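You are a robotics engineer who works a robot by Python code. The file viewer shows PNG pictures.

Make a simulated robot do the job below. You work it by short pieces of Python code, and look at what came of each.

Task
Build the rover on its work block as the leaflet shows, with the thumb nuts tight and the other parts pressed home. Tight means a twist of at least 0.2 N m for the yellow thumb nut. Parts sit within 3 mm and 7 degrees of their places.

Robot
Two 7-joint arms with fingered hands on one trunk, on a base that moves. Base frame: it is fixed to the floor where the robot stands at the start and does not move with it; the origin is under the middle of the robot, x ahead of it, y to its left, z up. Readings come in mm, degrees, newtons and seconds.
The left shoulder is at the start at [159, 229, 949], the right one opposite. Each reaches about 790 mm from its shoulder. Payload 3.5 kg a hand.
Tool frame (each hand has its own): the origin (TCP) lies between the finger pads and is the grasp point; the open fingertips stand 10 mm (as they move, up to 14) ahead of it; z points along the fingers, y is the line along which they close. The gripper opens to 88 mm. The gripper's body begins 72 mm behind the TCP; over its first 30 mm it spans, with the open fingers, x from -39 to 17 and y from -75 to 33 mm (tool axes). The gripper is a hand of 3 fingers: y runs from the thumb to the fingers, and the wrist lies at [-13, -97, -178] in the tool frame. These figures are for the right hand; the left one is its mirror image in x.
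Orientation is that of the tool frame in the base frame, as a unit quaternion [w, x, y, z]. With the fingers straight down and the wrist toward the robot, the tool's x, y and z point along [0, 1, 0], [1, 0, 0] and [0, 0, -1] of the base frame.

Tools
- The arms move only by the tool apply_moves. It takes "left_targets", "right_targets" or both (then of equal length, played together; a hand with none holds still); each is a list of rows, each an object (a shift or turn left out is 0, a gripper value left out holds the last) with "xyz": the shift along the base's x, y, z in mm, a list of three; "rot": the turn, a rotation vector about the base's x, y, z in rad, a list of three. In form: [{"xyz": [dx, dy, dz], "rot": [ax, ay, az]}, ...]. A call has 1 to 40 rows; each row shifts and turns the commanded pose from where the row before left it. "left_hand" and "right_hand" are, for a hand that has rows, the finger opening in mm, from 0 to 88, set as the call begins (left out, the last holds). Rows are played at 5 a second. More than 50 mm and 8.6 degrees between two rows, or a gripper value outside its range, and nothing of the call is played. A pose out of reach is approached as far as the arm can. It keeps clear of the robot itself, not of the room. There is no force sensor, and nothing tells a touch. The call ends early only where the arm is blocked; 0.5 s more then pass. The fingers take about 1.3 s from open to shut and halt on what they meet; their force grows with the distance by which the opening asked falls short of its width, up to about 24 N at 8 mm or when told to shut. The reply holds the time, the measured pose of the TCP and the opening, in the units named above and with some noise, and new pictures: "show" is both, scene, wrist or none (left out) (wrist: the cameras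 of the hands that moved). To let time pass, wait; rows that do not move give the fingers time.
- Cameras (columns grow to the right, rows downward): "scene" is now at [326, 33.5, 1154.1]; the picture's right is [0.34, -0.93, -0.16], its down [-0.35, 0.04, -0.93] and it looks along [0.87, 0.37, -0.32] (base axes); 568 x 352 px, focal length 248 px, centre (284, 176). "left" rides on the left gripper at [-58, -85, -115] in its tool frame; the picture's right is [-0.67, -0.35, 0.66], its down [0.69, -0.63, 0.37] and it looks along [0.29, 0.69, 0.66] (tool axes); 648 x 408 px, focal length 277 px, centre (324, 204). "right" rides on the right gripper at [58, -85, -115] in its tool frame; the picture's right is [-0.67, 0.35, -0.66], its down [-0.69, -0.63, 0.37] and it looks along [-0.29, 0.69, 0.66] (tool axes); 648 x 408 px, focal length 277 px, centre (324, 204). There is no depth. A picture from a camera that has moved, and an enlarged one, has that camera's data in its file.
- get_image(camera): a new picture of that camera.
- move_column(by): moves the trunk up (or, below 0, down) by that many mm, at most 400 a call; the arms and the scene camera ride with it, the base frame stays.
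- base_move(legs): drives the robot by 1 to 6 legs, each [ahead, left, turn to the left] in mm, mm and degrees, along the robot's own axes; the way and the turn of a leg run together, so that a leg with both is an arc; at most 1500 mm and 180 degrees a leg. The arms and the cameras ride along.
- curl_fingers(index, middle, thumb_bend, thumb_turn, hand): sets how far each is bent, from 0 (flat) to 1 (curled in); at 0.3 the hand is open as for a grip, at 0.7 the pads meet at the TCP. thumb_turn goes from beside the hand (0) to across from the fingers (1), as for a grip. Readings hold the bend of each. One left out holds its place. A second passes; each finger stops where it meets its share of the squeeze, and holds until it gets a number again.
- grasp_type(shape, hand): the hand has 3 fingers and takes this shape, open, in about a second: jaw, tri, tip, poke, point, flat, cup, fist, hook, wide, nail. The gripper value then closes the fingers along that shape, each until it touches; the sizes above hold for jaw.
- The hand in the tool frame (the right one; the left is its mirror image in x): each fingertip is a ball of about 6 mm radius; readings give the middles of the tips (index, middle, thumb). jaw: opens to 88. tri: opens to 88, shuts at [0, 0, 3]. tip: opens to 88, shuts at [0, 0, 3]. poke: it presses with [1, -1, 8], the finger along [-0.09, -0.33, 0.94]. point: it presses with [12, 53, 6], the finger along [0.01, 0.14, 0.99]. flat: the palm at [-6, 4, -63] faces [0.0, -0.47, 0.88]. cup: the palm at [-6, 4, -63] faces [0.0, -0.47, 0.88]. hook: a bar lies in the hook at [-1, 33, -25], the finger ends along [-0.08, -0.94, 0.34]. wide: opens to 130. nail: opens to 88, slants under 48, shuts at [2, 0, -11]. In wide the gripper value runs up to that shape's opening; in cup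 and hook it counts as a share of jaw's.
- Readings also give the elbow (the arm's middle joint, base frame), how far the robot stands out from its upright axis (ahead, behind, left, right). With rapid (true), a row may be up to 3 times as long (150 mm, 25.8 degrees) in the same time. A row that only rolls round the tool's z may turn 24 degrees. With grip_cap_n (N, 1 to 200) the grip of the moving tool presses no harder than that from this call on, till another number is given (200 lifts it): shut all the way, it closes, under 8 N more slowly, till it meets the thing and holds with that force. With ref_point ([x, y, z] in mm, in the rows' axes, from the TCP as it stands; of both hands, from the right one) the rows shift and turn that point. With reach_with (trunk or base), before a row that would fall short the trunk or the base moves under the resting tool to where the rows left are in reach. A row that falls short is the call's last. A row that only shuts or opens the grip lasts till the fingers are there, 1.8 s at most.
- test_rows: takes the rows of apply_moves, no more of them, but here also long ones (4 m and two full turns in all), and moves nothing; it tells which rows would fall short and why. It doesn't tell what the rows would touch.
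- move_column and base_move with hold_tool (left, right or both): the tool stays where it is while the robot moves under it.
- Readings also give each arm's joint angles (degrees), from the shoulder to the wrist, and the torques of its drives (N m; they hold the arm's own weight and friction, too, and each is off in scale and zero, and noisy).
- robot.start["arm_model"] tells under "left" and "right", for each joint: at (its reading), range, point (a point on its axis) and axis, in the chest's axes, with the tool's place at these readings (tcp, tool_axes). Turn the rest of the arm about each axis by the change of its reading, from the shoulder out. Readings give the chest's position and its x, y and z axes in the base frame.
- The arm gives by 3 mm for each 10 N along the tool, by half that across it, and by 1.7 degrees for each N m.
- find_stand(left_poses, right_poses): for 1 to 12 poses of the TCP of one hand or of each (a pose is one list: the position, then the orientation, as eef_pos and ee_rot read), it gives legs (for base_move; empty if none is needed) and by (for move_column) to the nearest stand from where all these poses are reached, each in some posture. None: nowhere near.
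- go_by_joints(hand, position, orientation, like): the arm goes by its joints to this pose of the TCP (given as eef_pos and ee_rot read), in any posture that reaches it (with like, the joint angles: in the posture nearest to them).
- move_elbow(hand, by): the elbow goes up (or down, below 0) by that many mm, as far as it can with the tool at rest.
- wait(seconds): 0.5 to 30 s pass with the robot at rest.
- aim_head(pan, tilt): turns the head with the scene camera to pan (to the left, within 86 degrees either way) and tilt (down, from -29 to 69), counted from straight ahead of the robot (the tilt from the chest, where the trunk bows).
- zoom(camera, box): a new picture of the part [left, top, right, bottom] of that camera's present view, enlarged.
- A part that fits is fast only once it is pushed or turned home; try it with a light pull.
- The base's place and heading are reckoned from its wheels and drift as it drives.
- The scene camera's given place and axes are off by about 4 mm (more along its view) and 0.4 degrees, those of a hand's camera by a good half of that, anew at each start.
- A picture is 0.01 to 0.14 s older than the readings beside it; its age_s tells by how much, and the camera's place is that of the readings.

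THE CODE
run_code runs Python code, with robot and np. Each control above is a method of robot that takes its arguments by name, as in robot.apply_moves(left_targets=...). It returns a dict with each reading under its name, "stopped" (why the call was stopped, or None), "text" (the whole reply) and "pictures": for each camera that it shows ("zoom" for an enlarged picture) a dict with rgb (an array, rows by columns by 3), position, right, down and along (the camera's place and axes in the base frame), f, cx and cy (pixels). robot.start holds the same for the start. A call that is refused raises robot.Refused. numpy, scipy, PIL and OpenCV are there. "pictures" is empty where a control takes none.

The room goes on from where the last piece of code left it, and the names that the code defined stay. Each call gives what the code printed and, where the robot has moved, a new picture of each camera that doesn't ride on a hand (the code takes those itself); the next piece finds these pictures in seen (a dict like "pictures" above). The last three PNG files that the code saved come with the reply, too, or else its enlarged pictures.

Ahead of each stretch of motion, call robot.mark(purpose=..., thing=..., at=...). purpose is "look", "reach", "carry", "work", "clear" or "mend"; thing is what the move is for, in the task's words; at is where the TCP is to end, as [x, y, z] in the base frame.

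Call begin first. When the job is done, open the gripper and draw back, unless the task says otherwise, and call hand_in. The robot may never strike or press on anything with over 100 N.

Request:
begin()

```text
The code runs in /workdir/runs/start0.
t: 0.0
left_eef_pos: [440.9, 255.2, 1123.6]
left_ee_rot: [-0.001, 0.707, 0.707, -0.001]
left_gripper_width: 88.0
left_shape: jaw
left_bend: [0.3, 0.3, 0.3, 0.97]
left_fingertips: [[-5.6, 48.8, 0.6], [8.9, 50.1, 3.1], [-0.2, -50.1, 1.2]]
left_joint angles: [161.4, 90.4, -69.6, 106.2, 164.5, -144.3, 111.1]
left_joint torques: [5.45, -4.37, 1.92, -2.91, -0.23, -0.17, -0.05]
left_elbow: [263.0, 462.4, 1108.5]
right_eef_pos: [502.0, -135.4, 1132.4]
right_ee_rot: [-0.001, 0.707, 0.708, 0.0]
right_gripper_width: 87.4
right_shape: jaw
right_bend: [0.3, 0.3, 0.3, 0.97]
right_fingertips: [[5.8, 49.2, 1.4], [-9.4, 50.4, 3.2], [0.3, -49.6, 0.1]]
right_joint angles: [160.6, 68.3, -73.5, 94.1, 151.4, -133.9, 111.5]
right_joint torques: [8.65, -0.62, 3.4, -2.23, -0.26, -0.13, 0.19]
right_elbow: [328.7, -378.2, 1153.5]
trunk travel left (down, up): [-40.0, 415.0]
robot x, y, heading: [1.6, -2.2, 0.0]
stands out: [566.0, 248.0, 534.0, 445.0]
chest position: [105.8, 1.7, 934.1]
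chest axes: [[0.8988, -0.0002, -0.4383], [0.0, 1.0, -0.0005], [0.4383, 0.0004, 0.8988]]
head pan, tilt: [21.9, -5.7]
at 0 s; pictures: scene
```

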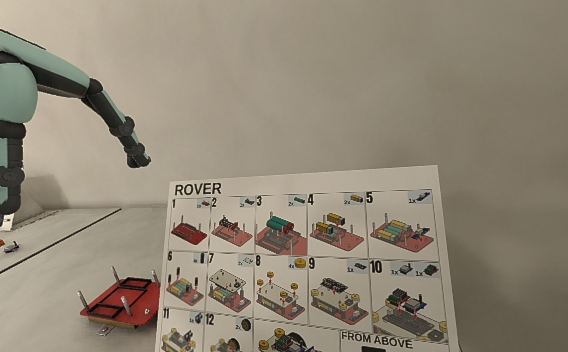

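```python
print(robot.start.keys())
print(robot.start['arm_model'])
print([m for m in dir(robot) if not m.startswith('_')])
p=robot.start['pictures']['scene']
print({k:v for k,v in p.items() if k!='rgb'})
r=robot.zoom(camera='scene',box=[160,160,460,352])
print(r['text'])
```

```text
dict_keys(['stopped', 'text', 't', 'left_eef_pos', 'left_ee_rot', 'left_gripper_width', 'left_shape', 'left_bend', 'left_fingertips', 'left_joint angles', 'left_joint torques', 'left_elbow', 'right_eef_pos', 'right_ee_rot', 'right_gripper_width', 'right_shape', 'right_bend', 'right_fingertips', 'right_joint angles', 'right_joint torques', 'right_elbow', 'trunk travel left (down, up)', 'robot x, y, heading', 'stands out', 'chest position', 'chest axes', 'head pan, tilt', 'pictures', 'arm_model'])
{'left': {'at': [161.44, 90.36, -69.61, 106.2, 164.46, -144.34, 111.13], 'range': [[-66.0, 170.0], [-23.0, 147.0], [-147.0, 147.0], [2.0, 144.0], [-164.0, 164.0], [-164.0, 164.0], [-172.0, 172.0]], 'point': [[35.3, 172.6, -0.2], [41.4, 228.5, 36.9], [49.5, 303.7, 86.3], [67.0, 463.6, 225.5], [62.5, 413.3, 307.1], [48.6, 266.6, 433.9], [97.7, 266.7, 409.1]], 'axis': [[0.0016, -0.9552, -0.2959], [-0.9494, -0.0944, 0.2996], [-0.0894, -0.8331, -0.5459], [0.9948, -0.1014, -0.0083], [0.0714, 0.7546, -0.6523], [-0.811, 0.3116, -0.4951], [-0.8926, -0.0016, 0.4509]], 'slides': [False, False, False, False, False, False, False], 'tcp': [214.1, 254.3, 317.1], 'tool_axes': [[-0.0012, 1.0, 0.0011], [0.8973, 0.0006, 0.4415], [0.4415, 0.0015, -0.8973]]}, 'right': {'at': [160.61, 68.28, -73.55, 94.07, 151.38, -133.91, 111.54], 'range': [[-66.0, 170.0], [-23.0, 147.0], [-147.0, 147.0], [2.0, 144.0], [-164.0, 164.0], [-164.0, 164.0], [-172.0, 172.0]], 'point': [[35.3, -173.4, -0.3], [41.8, -229.4, 36.7], [60.3, -280.8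, 108.6], [102.8, -377.2, 293.5], [105.3, -314.3, 365.8], [98.1, -149.2, 468.1], [147.2, -149.1, 443.3]], 'axis': [[-0.0012, -0.9555, 0.2951], [0.9448, -0.0978, -0.3127], [0.2048, -0.5686, 0.7967], [-0.9785, -0.1376, 0.1534], [-0.0369, 0.8493, 0.5266], [0.8095, 0.318, 0.4936], [0.8926, 0.0006, -0.4508]], 'slides': [False, False, False, False, False, False, False], 'tcp': [263.6, -136.4, 351.4], 'tool_axes': [[-0.0004, 1.0, 0.0005], [0.8972, 0.0001, 0.4416], [0.4416, 0.0006, -0.8972]]}}
['Refused', 'start']
{'position': array([ 326. ,   33.5, 1154.1]), 'right': array([ 0.336 , -0.9276, -0.1634]), 'down': array([-0.3536,  0.0366, -0.9347]), 'along': array([ 0.873 ,  0.3718, -0.3157]), 'f': 247.8, 'cx': 284.0, 'cy': 176.0, 'age_s': 0.018}
1.83 times; it has an f, cx and cy of its own
at 0 s; pictures: 002_zoom.png
```

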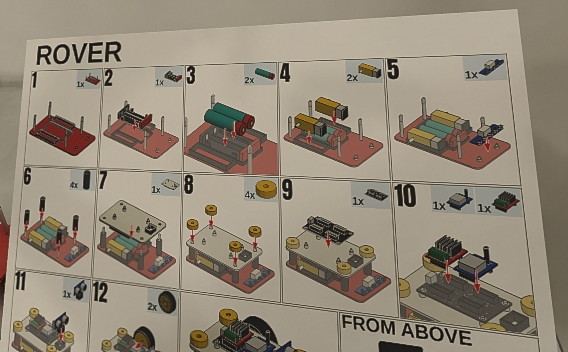

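```python
robot.mark(purpose='look',thing='leaflet',at=[502,-135,1132])
r=robot.aim_head(pan=15,tilt=22)
print(r['text'])
p=r['pictures']['scene']
print({k:v for k,v in p.items() if k!='rgb'})
```

```text
t: 1.3
left_eef_pos: [440.5, 255.1, 1123.9]
left_ee_rot: [-0.001, 0.707, 0.707, -0.001]
left_gripper_width: 88.0
left_shape: jaw
left_bend: [0.3, 0.3, 0.3, 0.97]
left_fingertips: [[-5.6, 48.8, 0.6], [8.9, 50.1, 3.1], [-0.2, -50.1, 1.2]]
left_joint angles: [161.6, 90.3, -69.7, 106.2, 164.6, -144.4, 111.2]
left_joint torques: [5.25, -4.45, 1.93, -2.94, -0.24, -0.16, -0.05]
left_elbow: [263.5, 463.1, 1107.8]
right_eef_pos: [501.9, -135.4, 1132.5]
right_ee_rot: [-0.001, 0.707, 0.708, 0.0]
right_gripper_width: 87.4
right_shape: jaw
right_bend: [0.3, 0.3, 0.3, 0.97]
right_fingertips: [[5.8, 49.2, 1.4], [-9.4, 50.4, 3.2], [0.3, -49.6, 0.1]]
right_joint angles: [160.7, 68.3, -73.6, 94.0, 151.5, -134.0, 111.5]
right_joint torques: [8.59, -0.77, 3.57, -2.2, -0.27, -0.13, 0.19]
right_elbow: [323.7, -377.5, 1152.0]
trunk travel left (down, up): [-40.0, 415.0]
robot x, y, heading: [1.6, -2.2, 0.0]
stands out: [566.0, 248.0, 534.0, 445.0]
chest position: [105.8, 1.7, 934.1]
chest axes: [[0.8988, -0.0002, -0.4383], [0.0, 1.0, -0.0005], [0.4383, 0.0004, 0.8988]]
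head pan, tilt: [15.0, 21.9]
{'position': array([ 314.4,   24.7, 1109.9]), 'right': array([ 0.232 , -0.9662, -0.1127]), 'down': array([-0.7308, -0.0967, -0.6757]), 'along': array([ 0.642 ,  0.2391, -0.7285]), 'f': 247.8, 'cx': 284.0, 'cy': 176.0, 'age_s': 0.035}
at 1 s; pictures: scene
```

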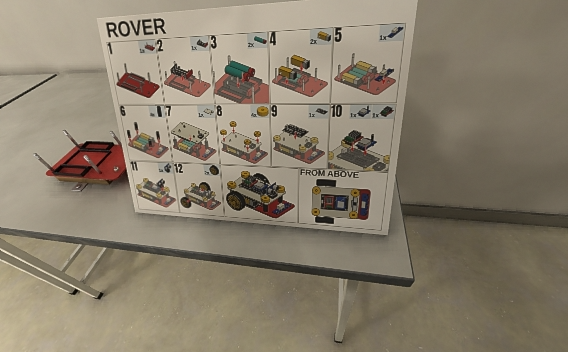

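```python
from PIL import Image
def zoomimg(cam,box):
    r=robot.zoom(camera=cam,box=box)
    return r['pictures']['zoom']
def save(img,name,scale=1):
    im=Image.fromarray(np.asarray(img).astype('uint8'))
    if scale!=1: im=im.resize((int(im.width*scale),int(im.height*scale)),Image.LANCZOS)
    im.save(name)
a=zoomimg('scene',[105,35,215,105]); print(a['rgb'].shape)
b=zoomimg('scene',[210,28,335,105])
c=zoomimg('scene',[300,22,410,105])
save(a['rgb'],'a.png',2);save(b['rgb'],'b.png',2);save(c['rgb'],'c.png',2)
```

```text
(352, 568, 3)
at 1 s; pictures: a.png, b.png, c.png
```

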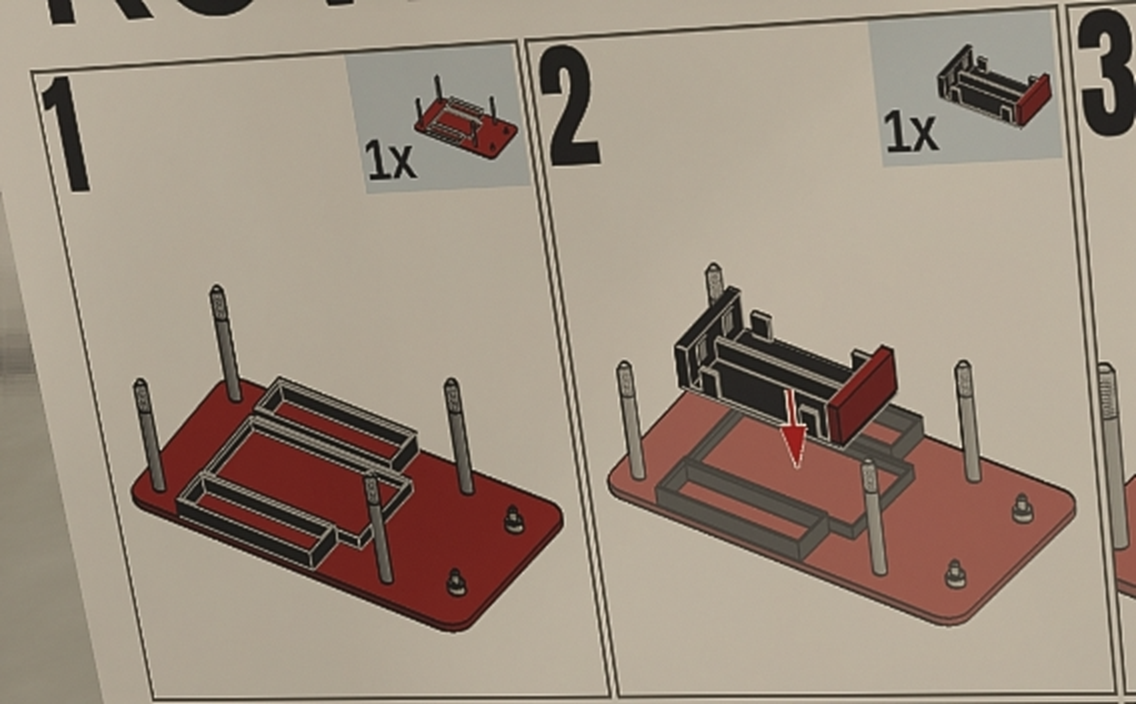

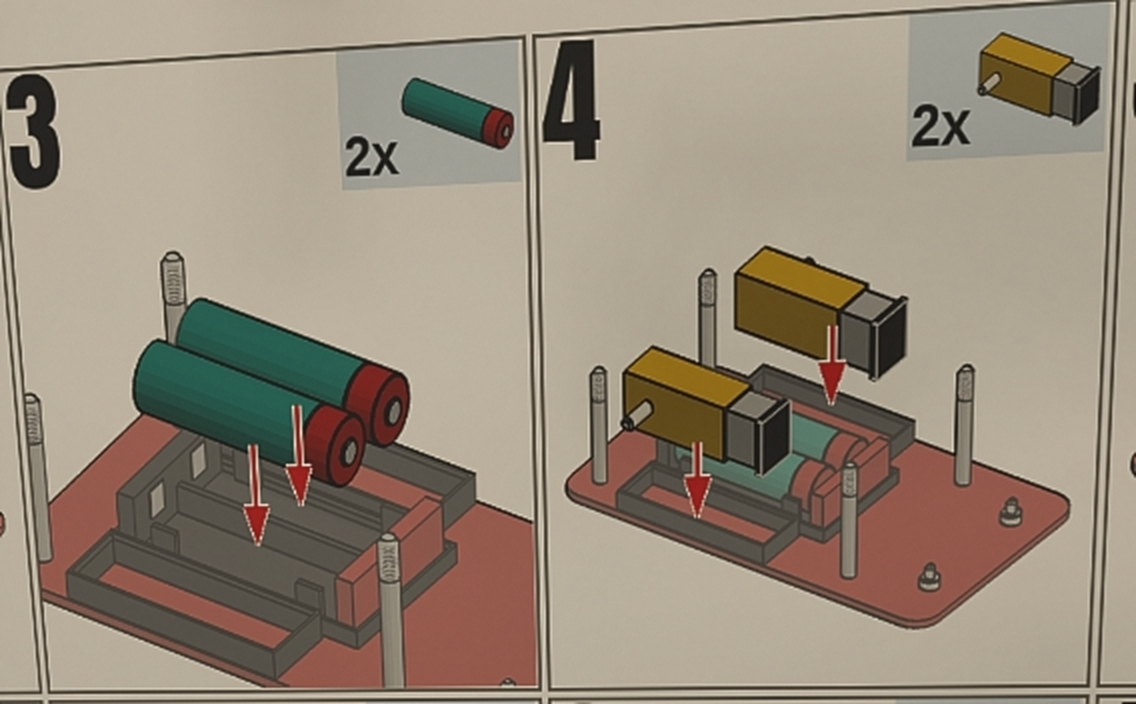

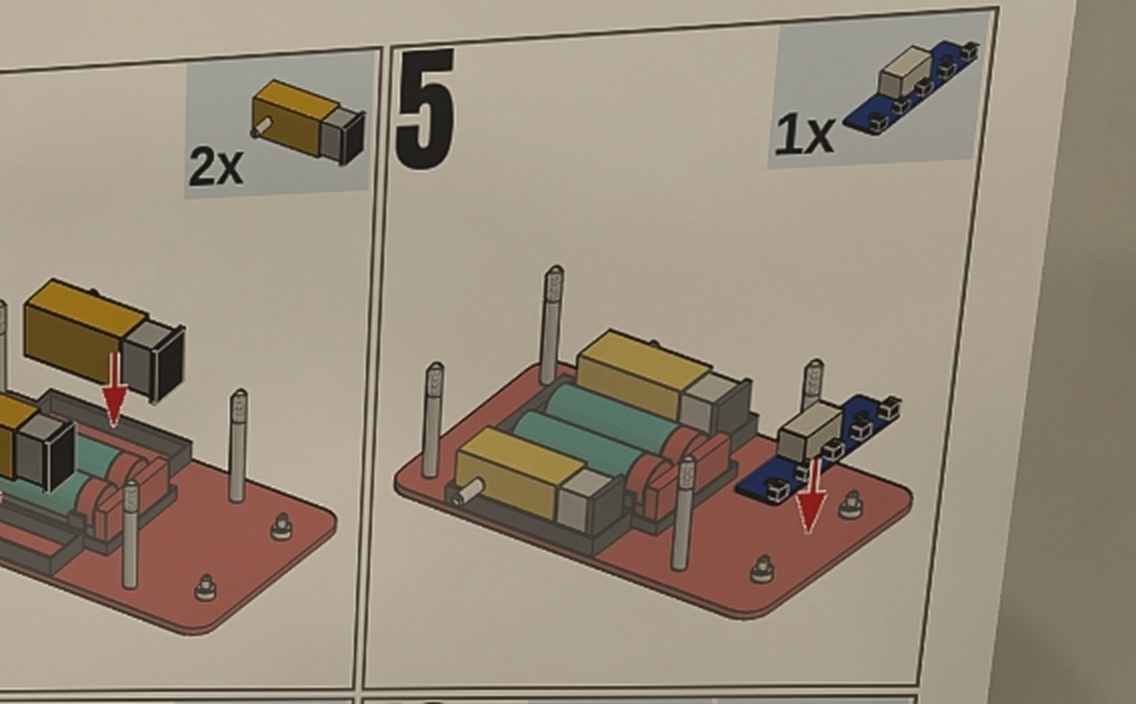

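```python
a=zoomimg('scene',[115,100,220,165])
b=zoomimg('scene',[213,100,330,170])
c=zoomimg('scene',[300,100,405,170])
save(a['rgb'],'a.png',2);save(b['rgb'],'b.png',2);save(c['rgb'],'c.png',2)
```

```text
at 1 s; pictures: a.png, b.png, c.png
```

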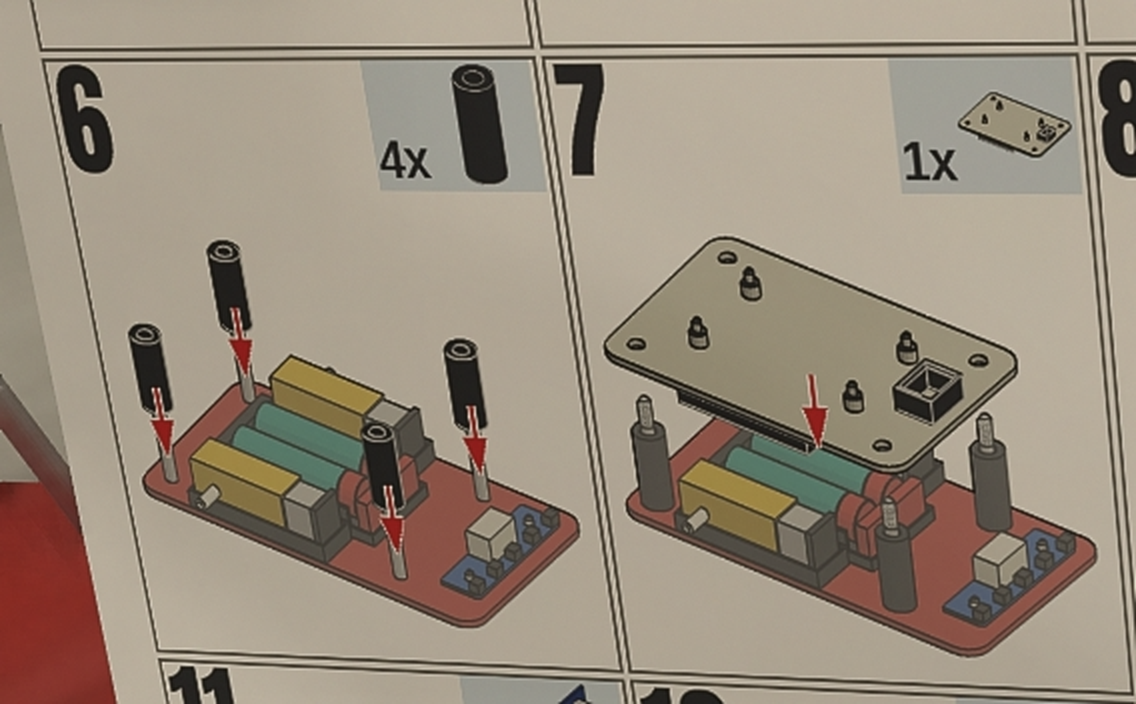

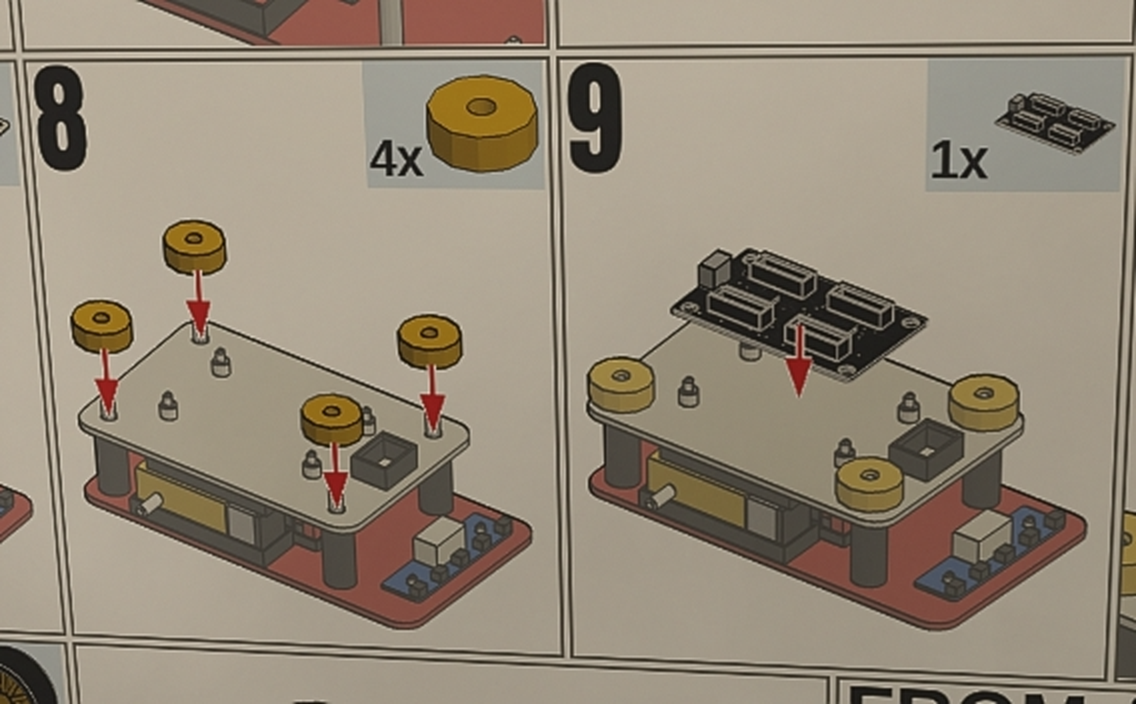

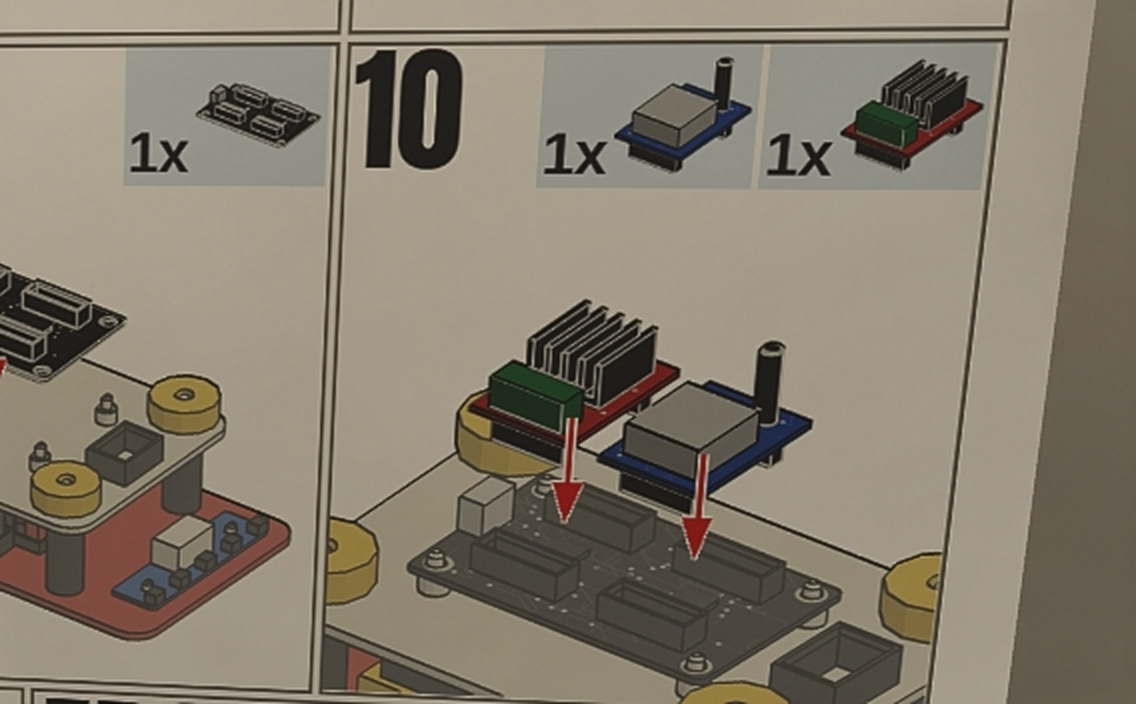

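```python
a=zoomimg('scene',[128,158,226,220])
b=zoomimg('scene',[215,162,310,226])
c=zoomimg('scene',[296,165,395,230])
save(a['rgb'],'a.png',2);save(b['rgb'],'b.png',2);save(c['rgb'],'c.png',2)
```

```text
at 1 s; pictures: a.png, b.png, c.png
```

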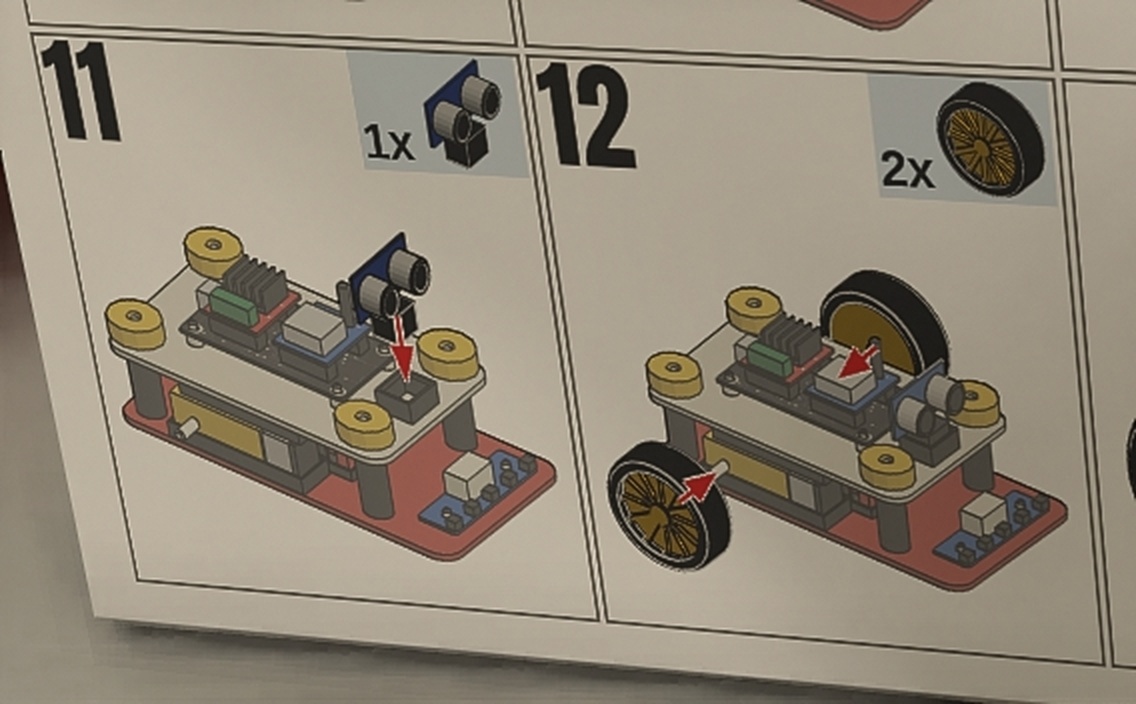

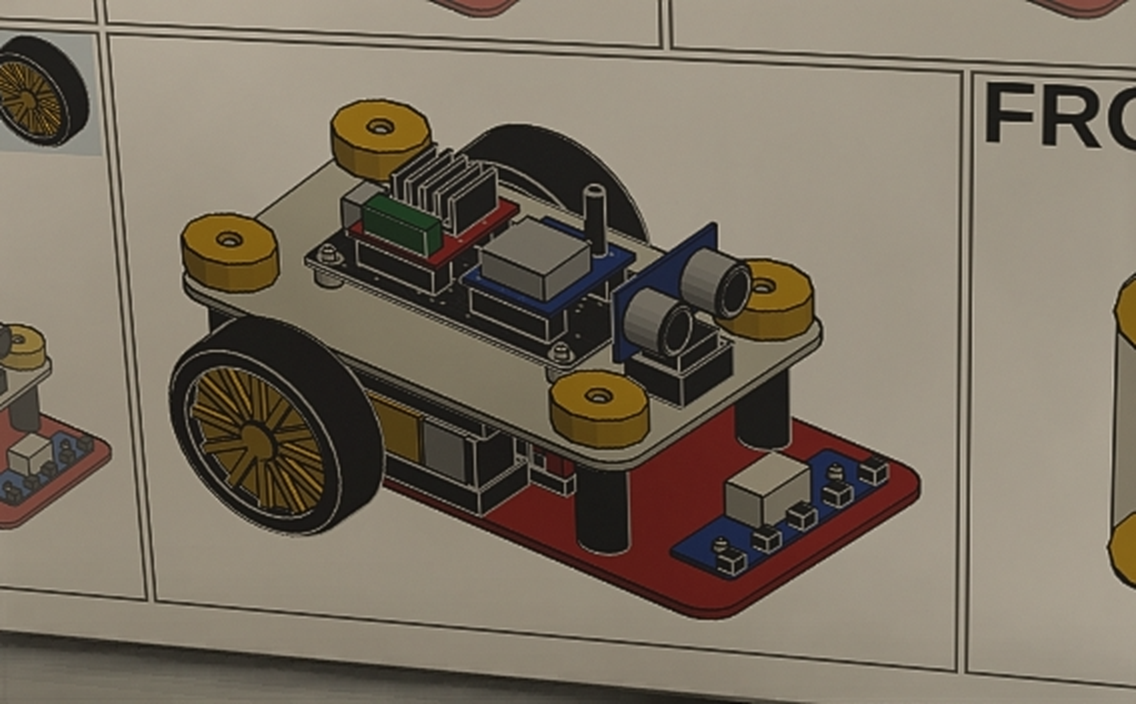

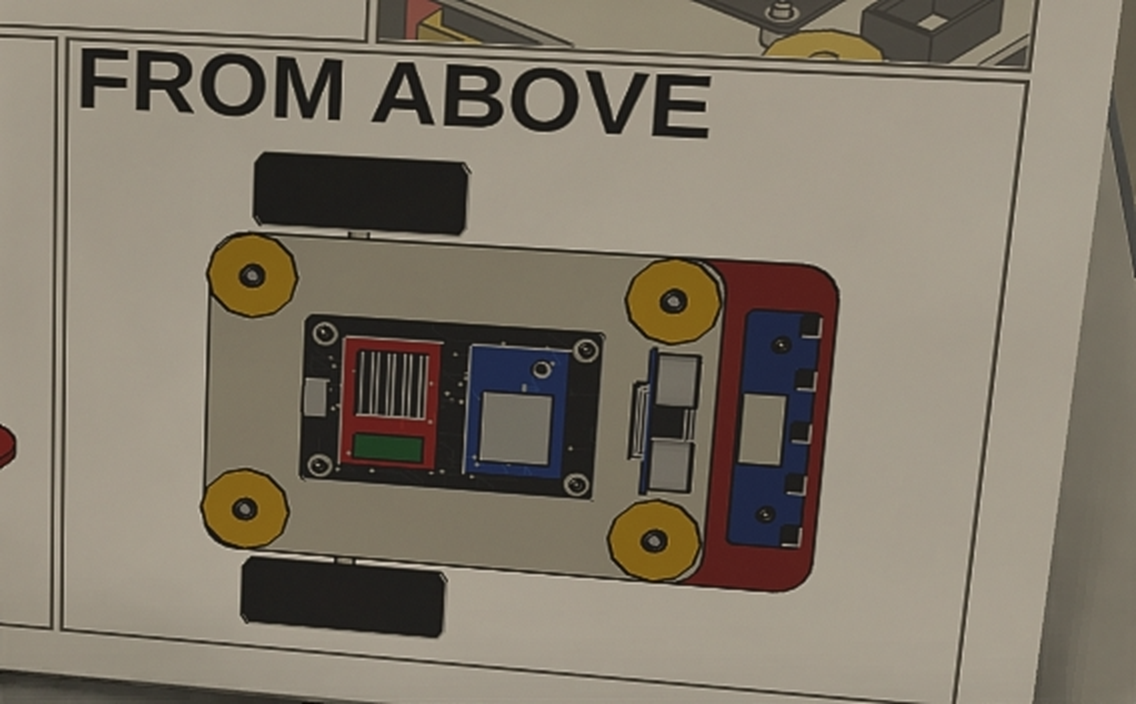

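```python
robot.mark(purpose='look',thing='rover parts',at=[502,-135,1132])
r=robot.aim_head(pan=65,tilt=22)
p=r['pictures']['scene']
print({k:v for k,v in p.items() if k!='rgb'})
save(p['rgb'],'a.png',2)
```

```text
{'position': array([ 268.4,   85.7, 1132.3]), 'right': array([ 0.815 , -0.422 , -0.3972]), 'down': array([-0.5482, -0.339 , -0.7646]), 'along': array([ 0.188 ,  0.8408, -0.5076]), 'f': 247.8, 'cx': 284.0, 'cy': 176.0, 'age_s': 0.044}
at 3 s; pictures: scene, a.png
```

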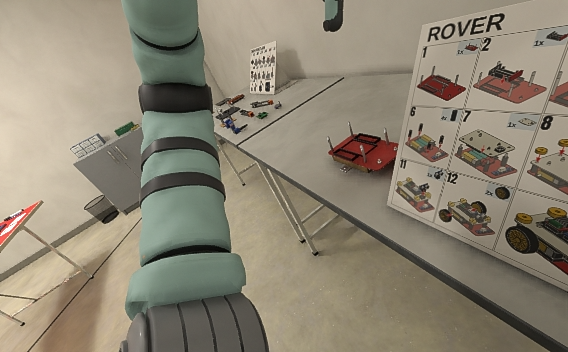

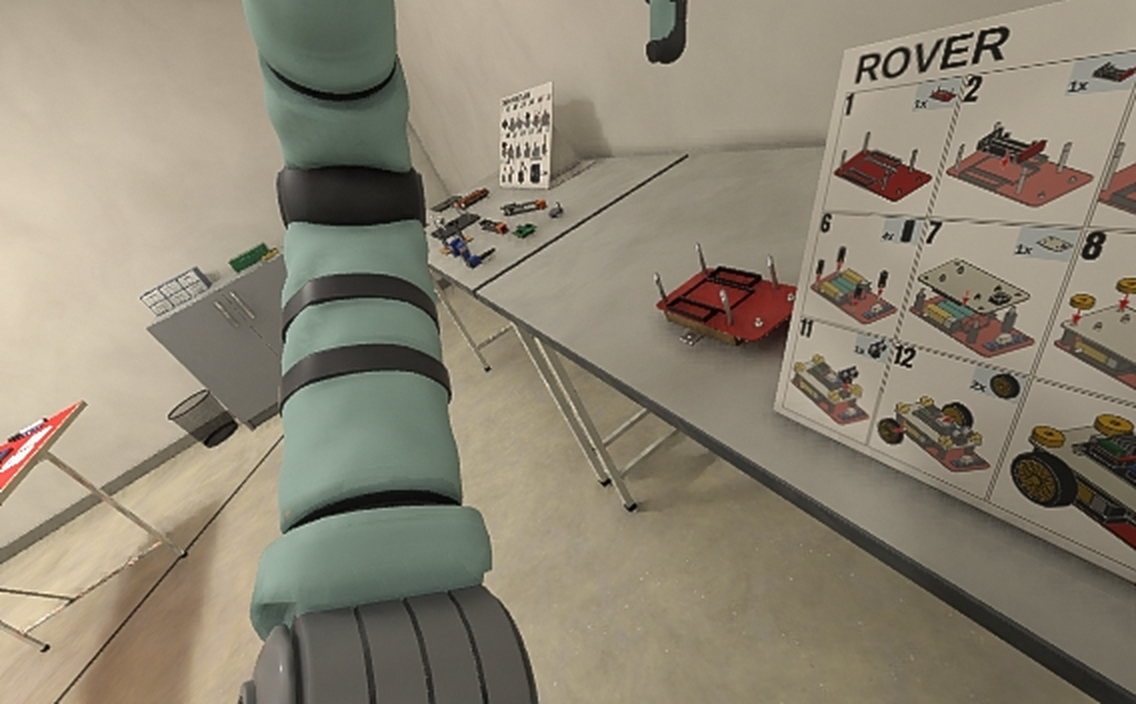

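```python
a=zoomimg('scene',[205,30,330,150])
b=zoomimg('scene',[0,110,150,260])
c=zoomimg('scene',[315,112,410,185])
save(a['rgb'],'a.png',2);save(b['rgb'],'b.png',2);save(c['rgb'],'c.png',2)
```

```text
at 3 s; pictures: a.png, b.png, c.png
```

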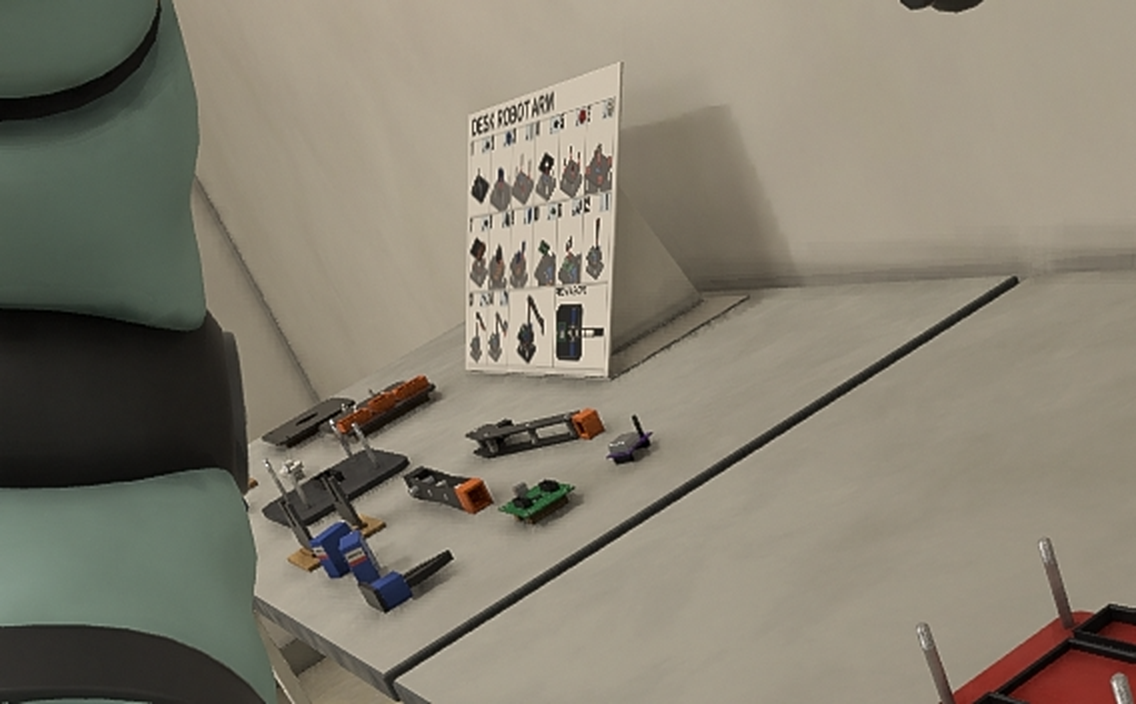

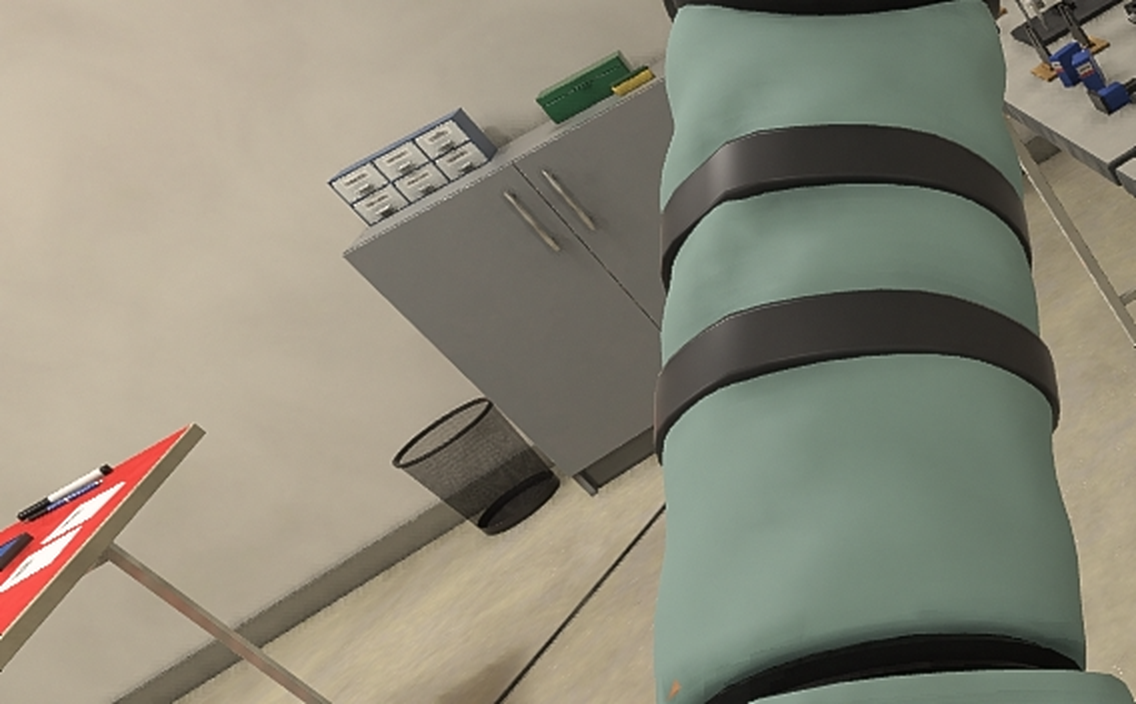

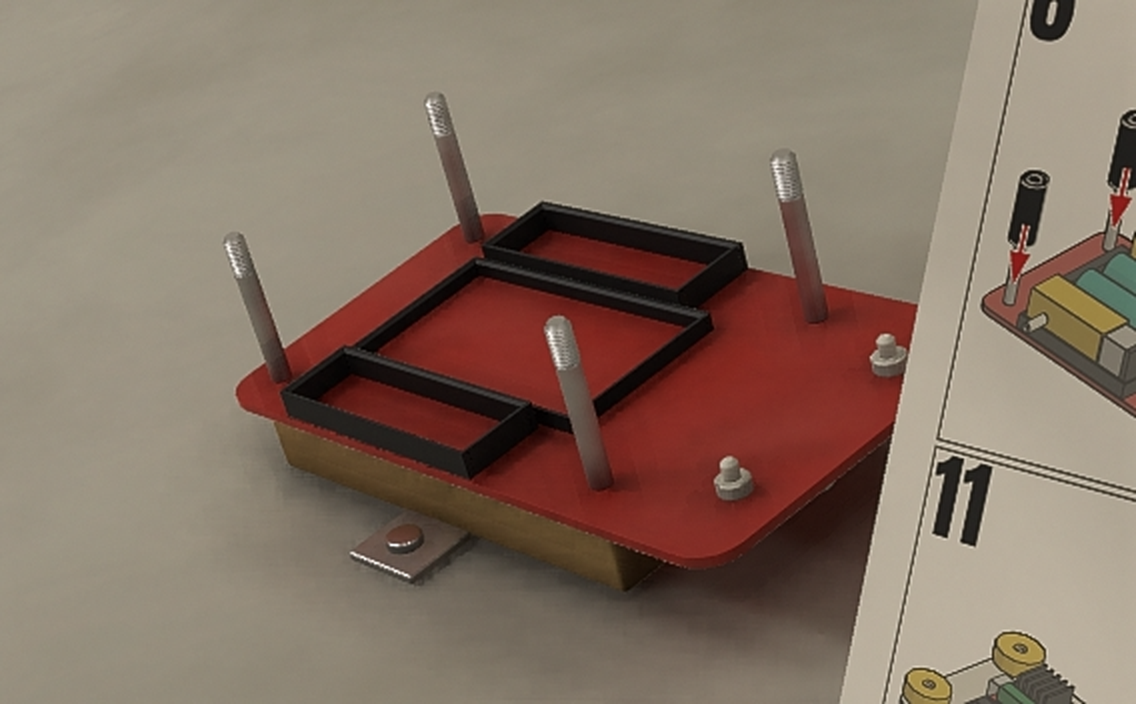

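```python
r=robot.aim_head(pan=-70,tilt=10)
p=r['pictures']['scene']
print({k:v for k,v in p.items() if k!='rgb'})
save(p['rgb'],'a.png',2)
g=robot.get_image(camera='left');save(g['pictures']['left']['rgb'],'b.png',1.5)
g=robot.get_image(camera='right');save(g['pictures']['right']['rgb'],'c.png',1.5)
```

```text
{'position': array([ 270.5,  -88. , 1153.4]), 'right': array([-0.8442, -0.3433,  0.4118]), 'down': array([-0.4849,  0.1615, -0.8595]), 'along': array([ 0.2285, -0.9252, -0.3028]), 'f': 247.8, 'cx': 284.0, 'cy': 176.0, 'age_s': 0.041}
at 5 s; pictures: scene, a.png, b.png, c.png
```

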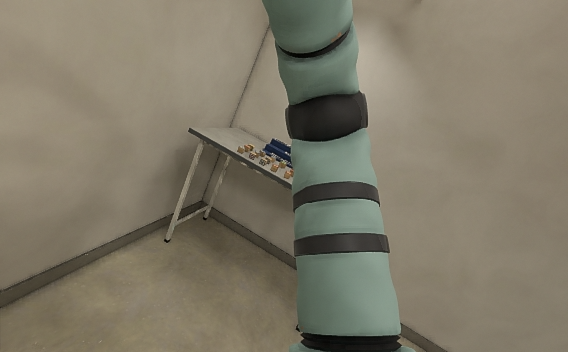

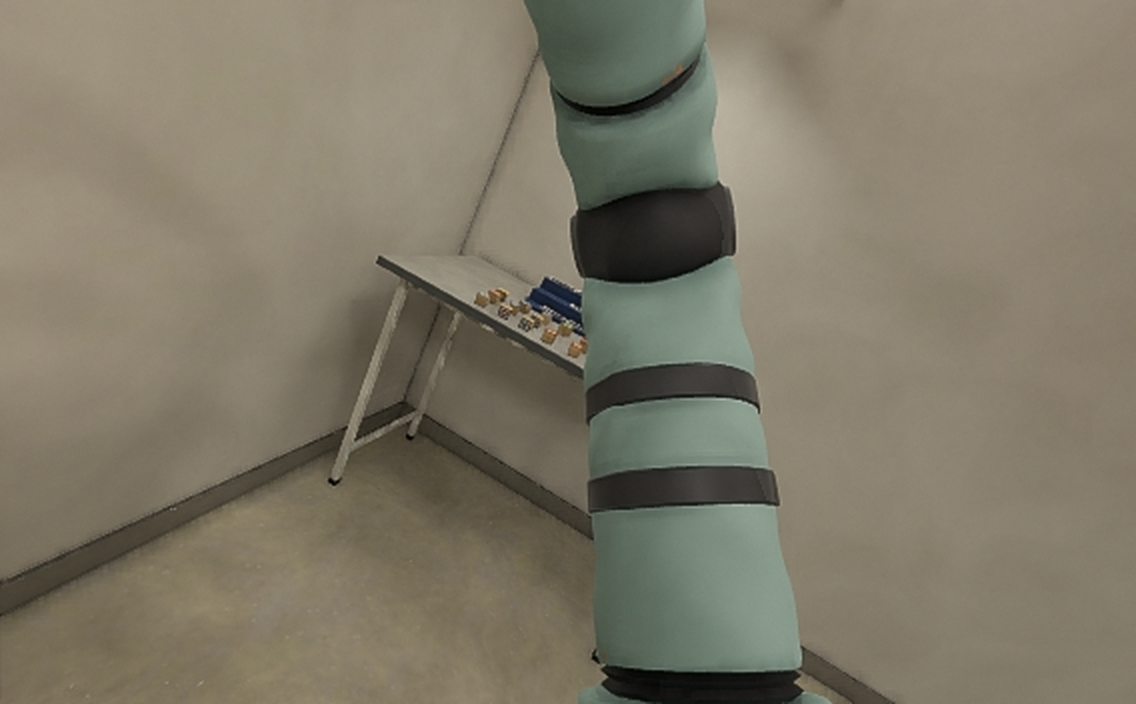

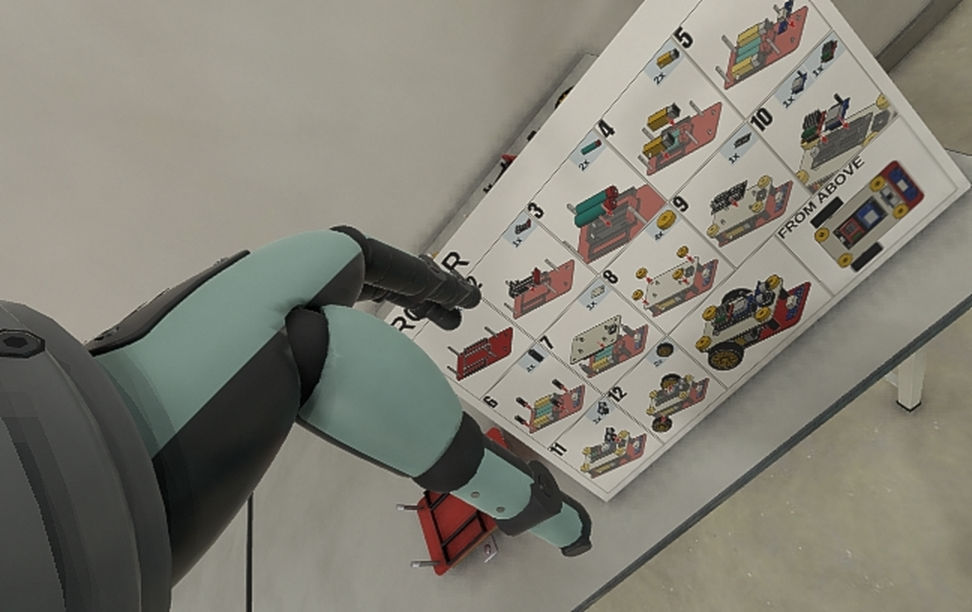

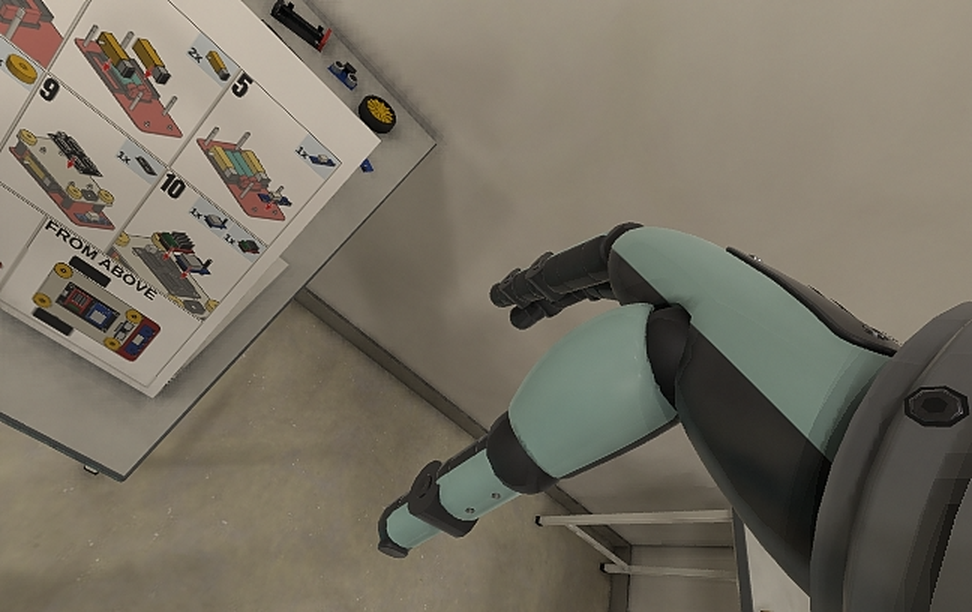

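```python
def ray(p,u,v):
    d=np.array(p['along'])+np.array(p['right'])*(u-p['cx'])/p['f']+np.array(p['down'])*(v-p['cy'])/p['f']
    return np.array(p['position'],float), d/np.linalg.norm(d)
def onz(p,u,v,z):
    o,d=ray(p,u,v); return o+d*(z-o[2])/d[2]
def tri(*obs):
    A=np.zeros((3,3));b=np.zeros(3);rs=[]
    for p,u,v in obs:
        o,d=ray(p,u,v);M=np.eye(3)-np.outer(d,d);A+=M;b+=M@o;rs.append((o,M))
    x=np.linalg.solve(A,b)
    return x,[round(float(np.linalg.norm(M@(x-o))),2) for o,M in rs]
def proj(p,X):
    X=np.asarray(X,float);d=X-np.array(p['position'])
    z=d@np.array(p['along'])
    return np.stack([p['cx']+p['f']*(d@np.array(p['right']))/z,p['cy']+p['f']*(d@np.array(p['down']))/z],-1)
np.set_printoptions(precision=1,suppress=True)
S15={'position':[314.4,24.7,1109.9],'right':[0.232,-0.9662,-0.1127],'down':[-0.7308,-0.0967,-0.6757],'along':[0.642,0.2391,-0.7285],'f':247.8,'cx':284,'cy':176}
S65={'position':[268.4,85.7,1132.3],'right':[0.815,-0.422,-0.3972],'down':[-0.5482,-0.339,-0.7646],'along':[0.188,0.8408,-0.5076],'f':247.8,'cx':284,'cy':176}
L0=robot.get_image(camera='left')['pictures']['left'];R0=robot.get_image(camera='right')['pictures']['right']
print(L0['position'],R0['position'])
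print('table corner',tri((S15,413,278),(R0,122/1.5,474/1.5)))
print('leaflet br',tri((S15,387,235),(R0,153/1.5,397/1.5),(L0,970/1.5,187/1.5)))
print('leaflet bl',tri((S15,136,212),(S65,388,205),(L0,607/1.5,499/1.5)))
print('leaflet tr',tri((robot.start['pictures']['scene'],438,165),(R0,381/1.5,140/1.5)))
print('leaflet tl',tri((robot.start['pictures']['scene'],169,182),(S65,422,24),(S15,98,13)))
a=zoomimg('right',[130,0,310,130]);save(a['rgb'],'a.png',2)
a=zoomimg('left',[280,10,440,160]);save(a['rgb'],'b.png',2)
```

```text
[ 358.7  197.2 1236.8] [ 416.   -76.1 1246.1]
table corner (array([459.7, -69.2, 777. ]), [1.37, 1.37])
leaflet br (array([517.2, -40.4, 778.7]), [2.76, 1.4, 2.63])
leaflet bl (array([495.1, 387.4, 764.5]), [1.57, 2.07, 2.39])
leaflet tr (array([ 676. ,  -30.1, 1036.2]), [2.79, 2.79])
leaflet tl (array([ 660.9,  408.7, 1031.9]), [3.12, 4.28, 7.15])
at 5 s; pictures: a.png, b.png
```

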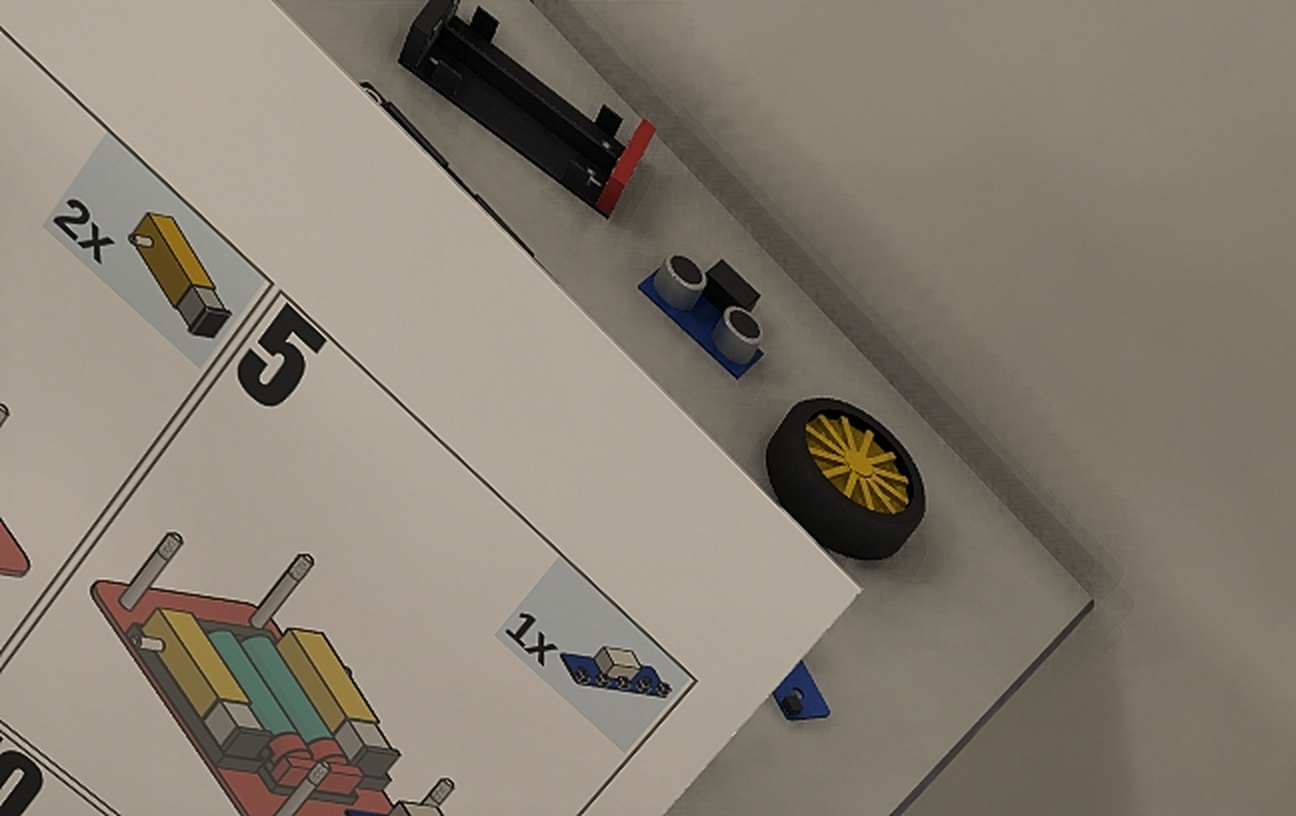

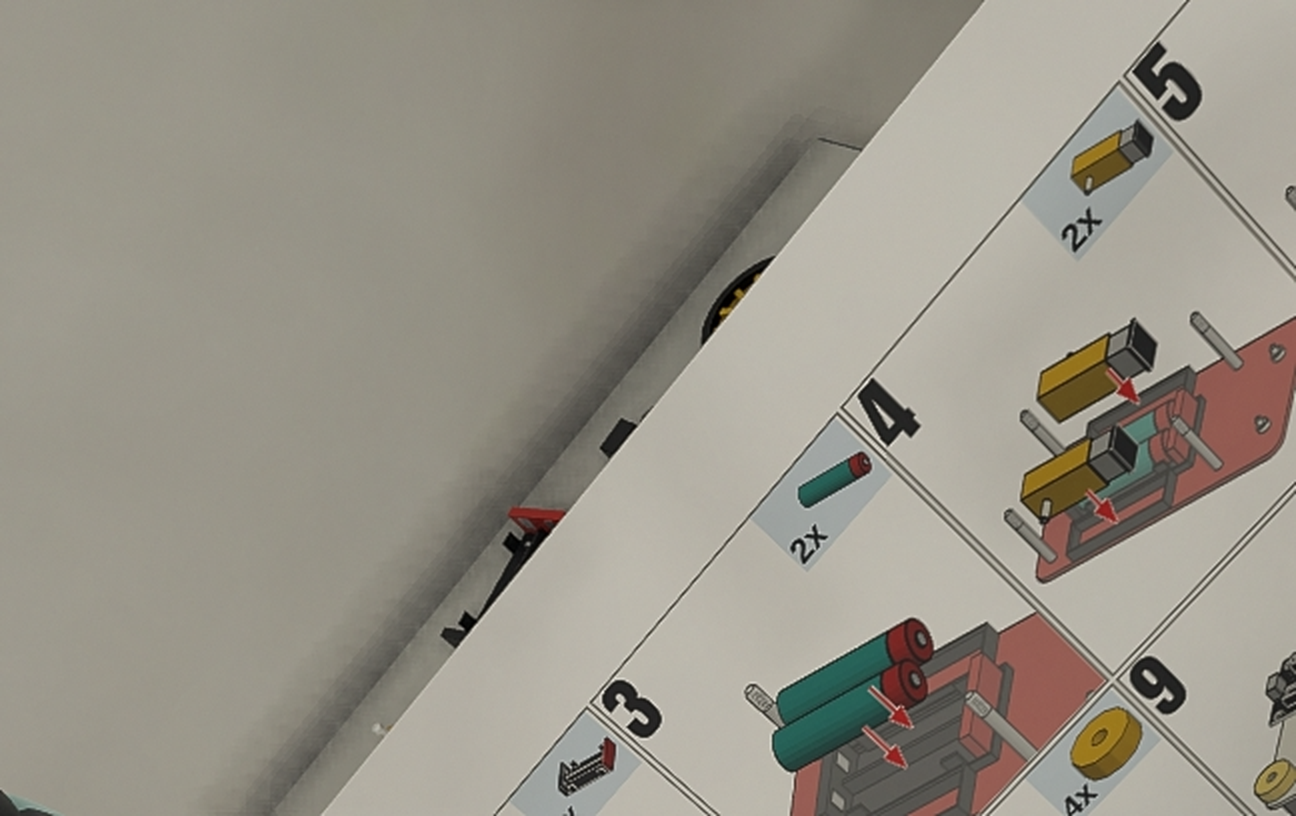

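```python
Sm70={'position':[270.5,-88.,1153.4],'right':[-0.8442,-0.3433,0.4118],'down':[-0.4849,0.1615,-0.8595],'along':[0.2285,-0.9252,-0.3028],'f':247.8,'cx':284,'cy':176}
for z in (760,770):
    print('z',z)
    print('near corner',onz(S15,413,278,z),onz(R0,122/1.5,474/1.5,z))
    print('far corner',onz(R0,437/1.5,143/1.5,z))
    print('left near corner',onz(S65,238,146,z),'left far',onz(S65,344,78,z))
    print('wheel',onz(R0,377/1.5,113/1.5,z+15),'holder',onz(R0,300/1.5,25/1.5,z+10))
    print('chassis',onz(S65,330,154,z+35),onz(S65,372,172,z+35),onz(S65,355,133,z+35))
print('chassis post',tri((S65,328.2,137),(S15,35,155),(L0,412/1.5,565/1.5)))
print('floor corner',onz(Sm70,207,203,0),'wall base',onz(Sm70,0,300,0),onz(Sm70,440,350,0))
print('other table legs',onz(Sm70,167,241,0),onz(Sm70,206,219,0),onz(Sm70,298,330,0))
print('wall base',onz(S15,410,222,0),onz(S15,560,238,0),'leg',onz(S15,340,341,0))
print('legs', onz(S65,316,254,0),onz(S65,302,242,0))
print('red table leg',onz(S65,92,277,0),onz(S65,23,325,0))
```

```text
z 760
near corner [466.1 -75.  760. ] [462.3 -67.9 760. ]
far corner [1147.3  -25.2  760. ]
left near corner [ 380.8 1133.1  760. ] left far [1012.2 1163.7  760. ]
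wheel [1048.4   71.5  775. ] holder [1061.1  244.2  770. ]
chassis [523.3 606.4 795. ] [526.2 454.9 795. ] [625.  623.1 795. ]
z 770
near corner [461.8 -72.2 770. ] [461.3 -68.1 770. ]
far corner [1132.3  -26.3  770. ]
left near corner [ 377.8 1105.   770. ] left far [ 992.2 1134.8  770. ]
wheel [1035.    68.4  785. ] holder [1047.6  237.5  780. ]
chassis [515.7 590.9 805. ] [518.5 443.9 805. ] [614.4 607.2 805. ]
chassis post (array([552.6, 640.3, 825.3]), [2.94, 2.37, 0.75])
floor corner [ 1233.8 -1849.6     0. ] wall base [1183.2 -519.7    0. ] [ -876.4 -1920.2     0. ]
other table legs [ 1068.3 -1238.3     0. ] [ 1083.8 -1653.      0. ] [   99.6 -1284.7     0. ]
wall base [1074.8 -304.3    0. ] [1092.8 -909.6    0. ] leg [506.  -15.5   0. ]
legs [ 439.3 1048.1    0. ] [ 423.2 1187.     0. ]
red table leg [-1208.  2365.     0.] [-1794.2  2316.2     0. ]
at 5 s; pictures: none, as the robot has not moved
```

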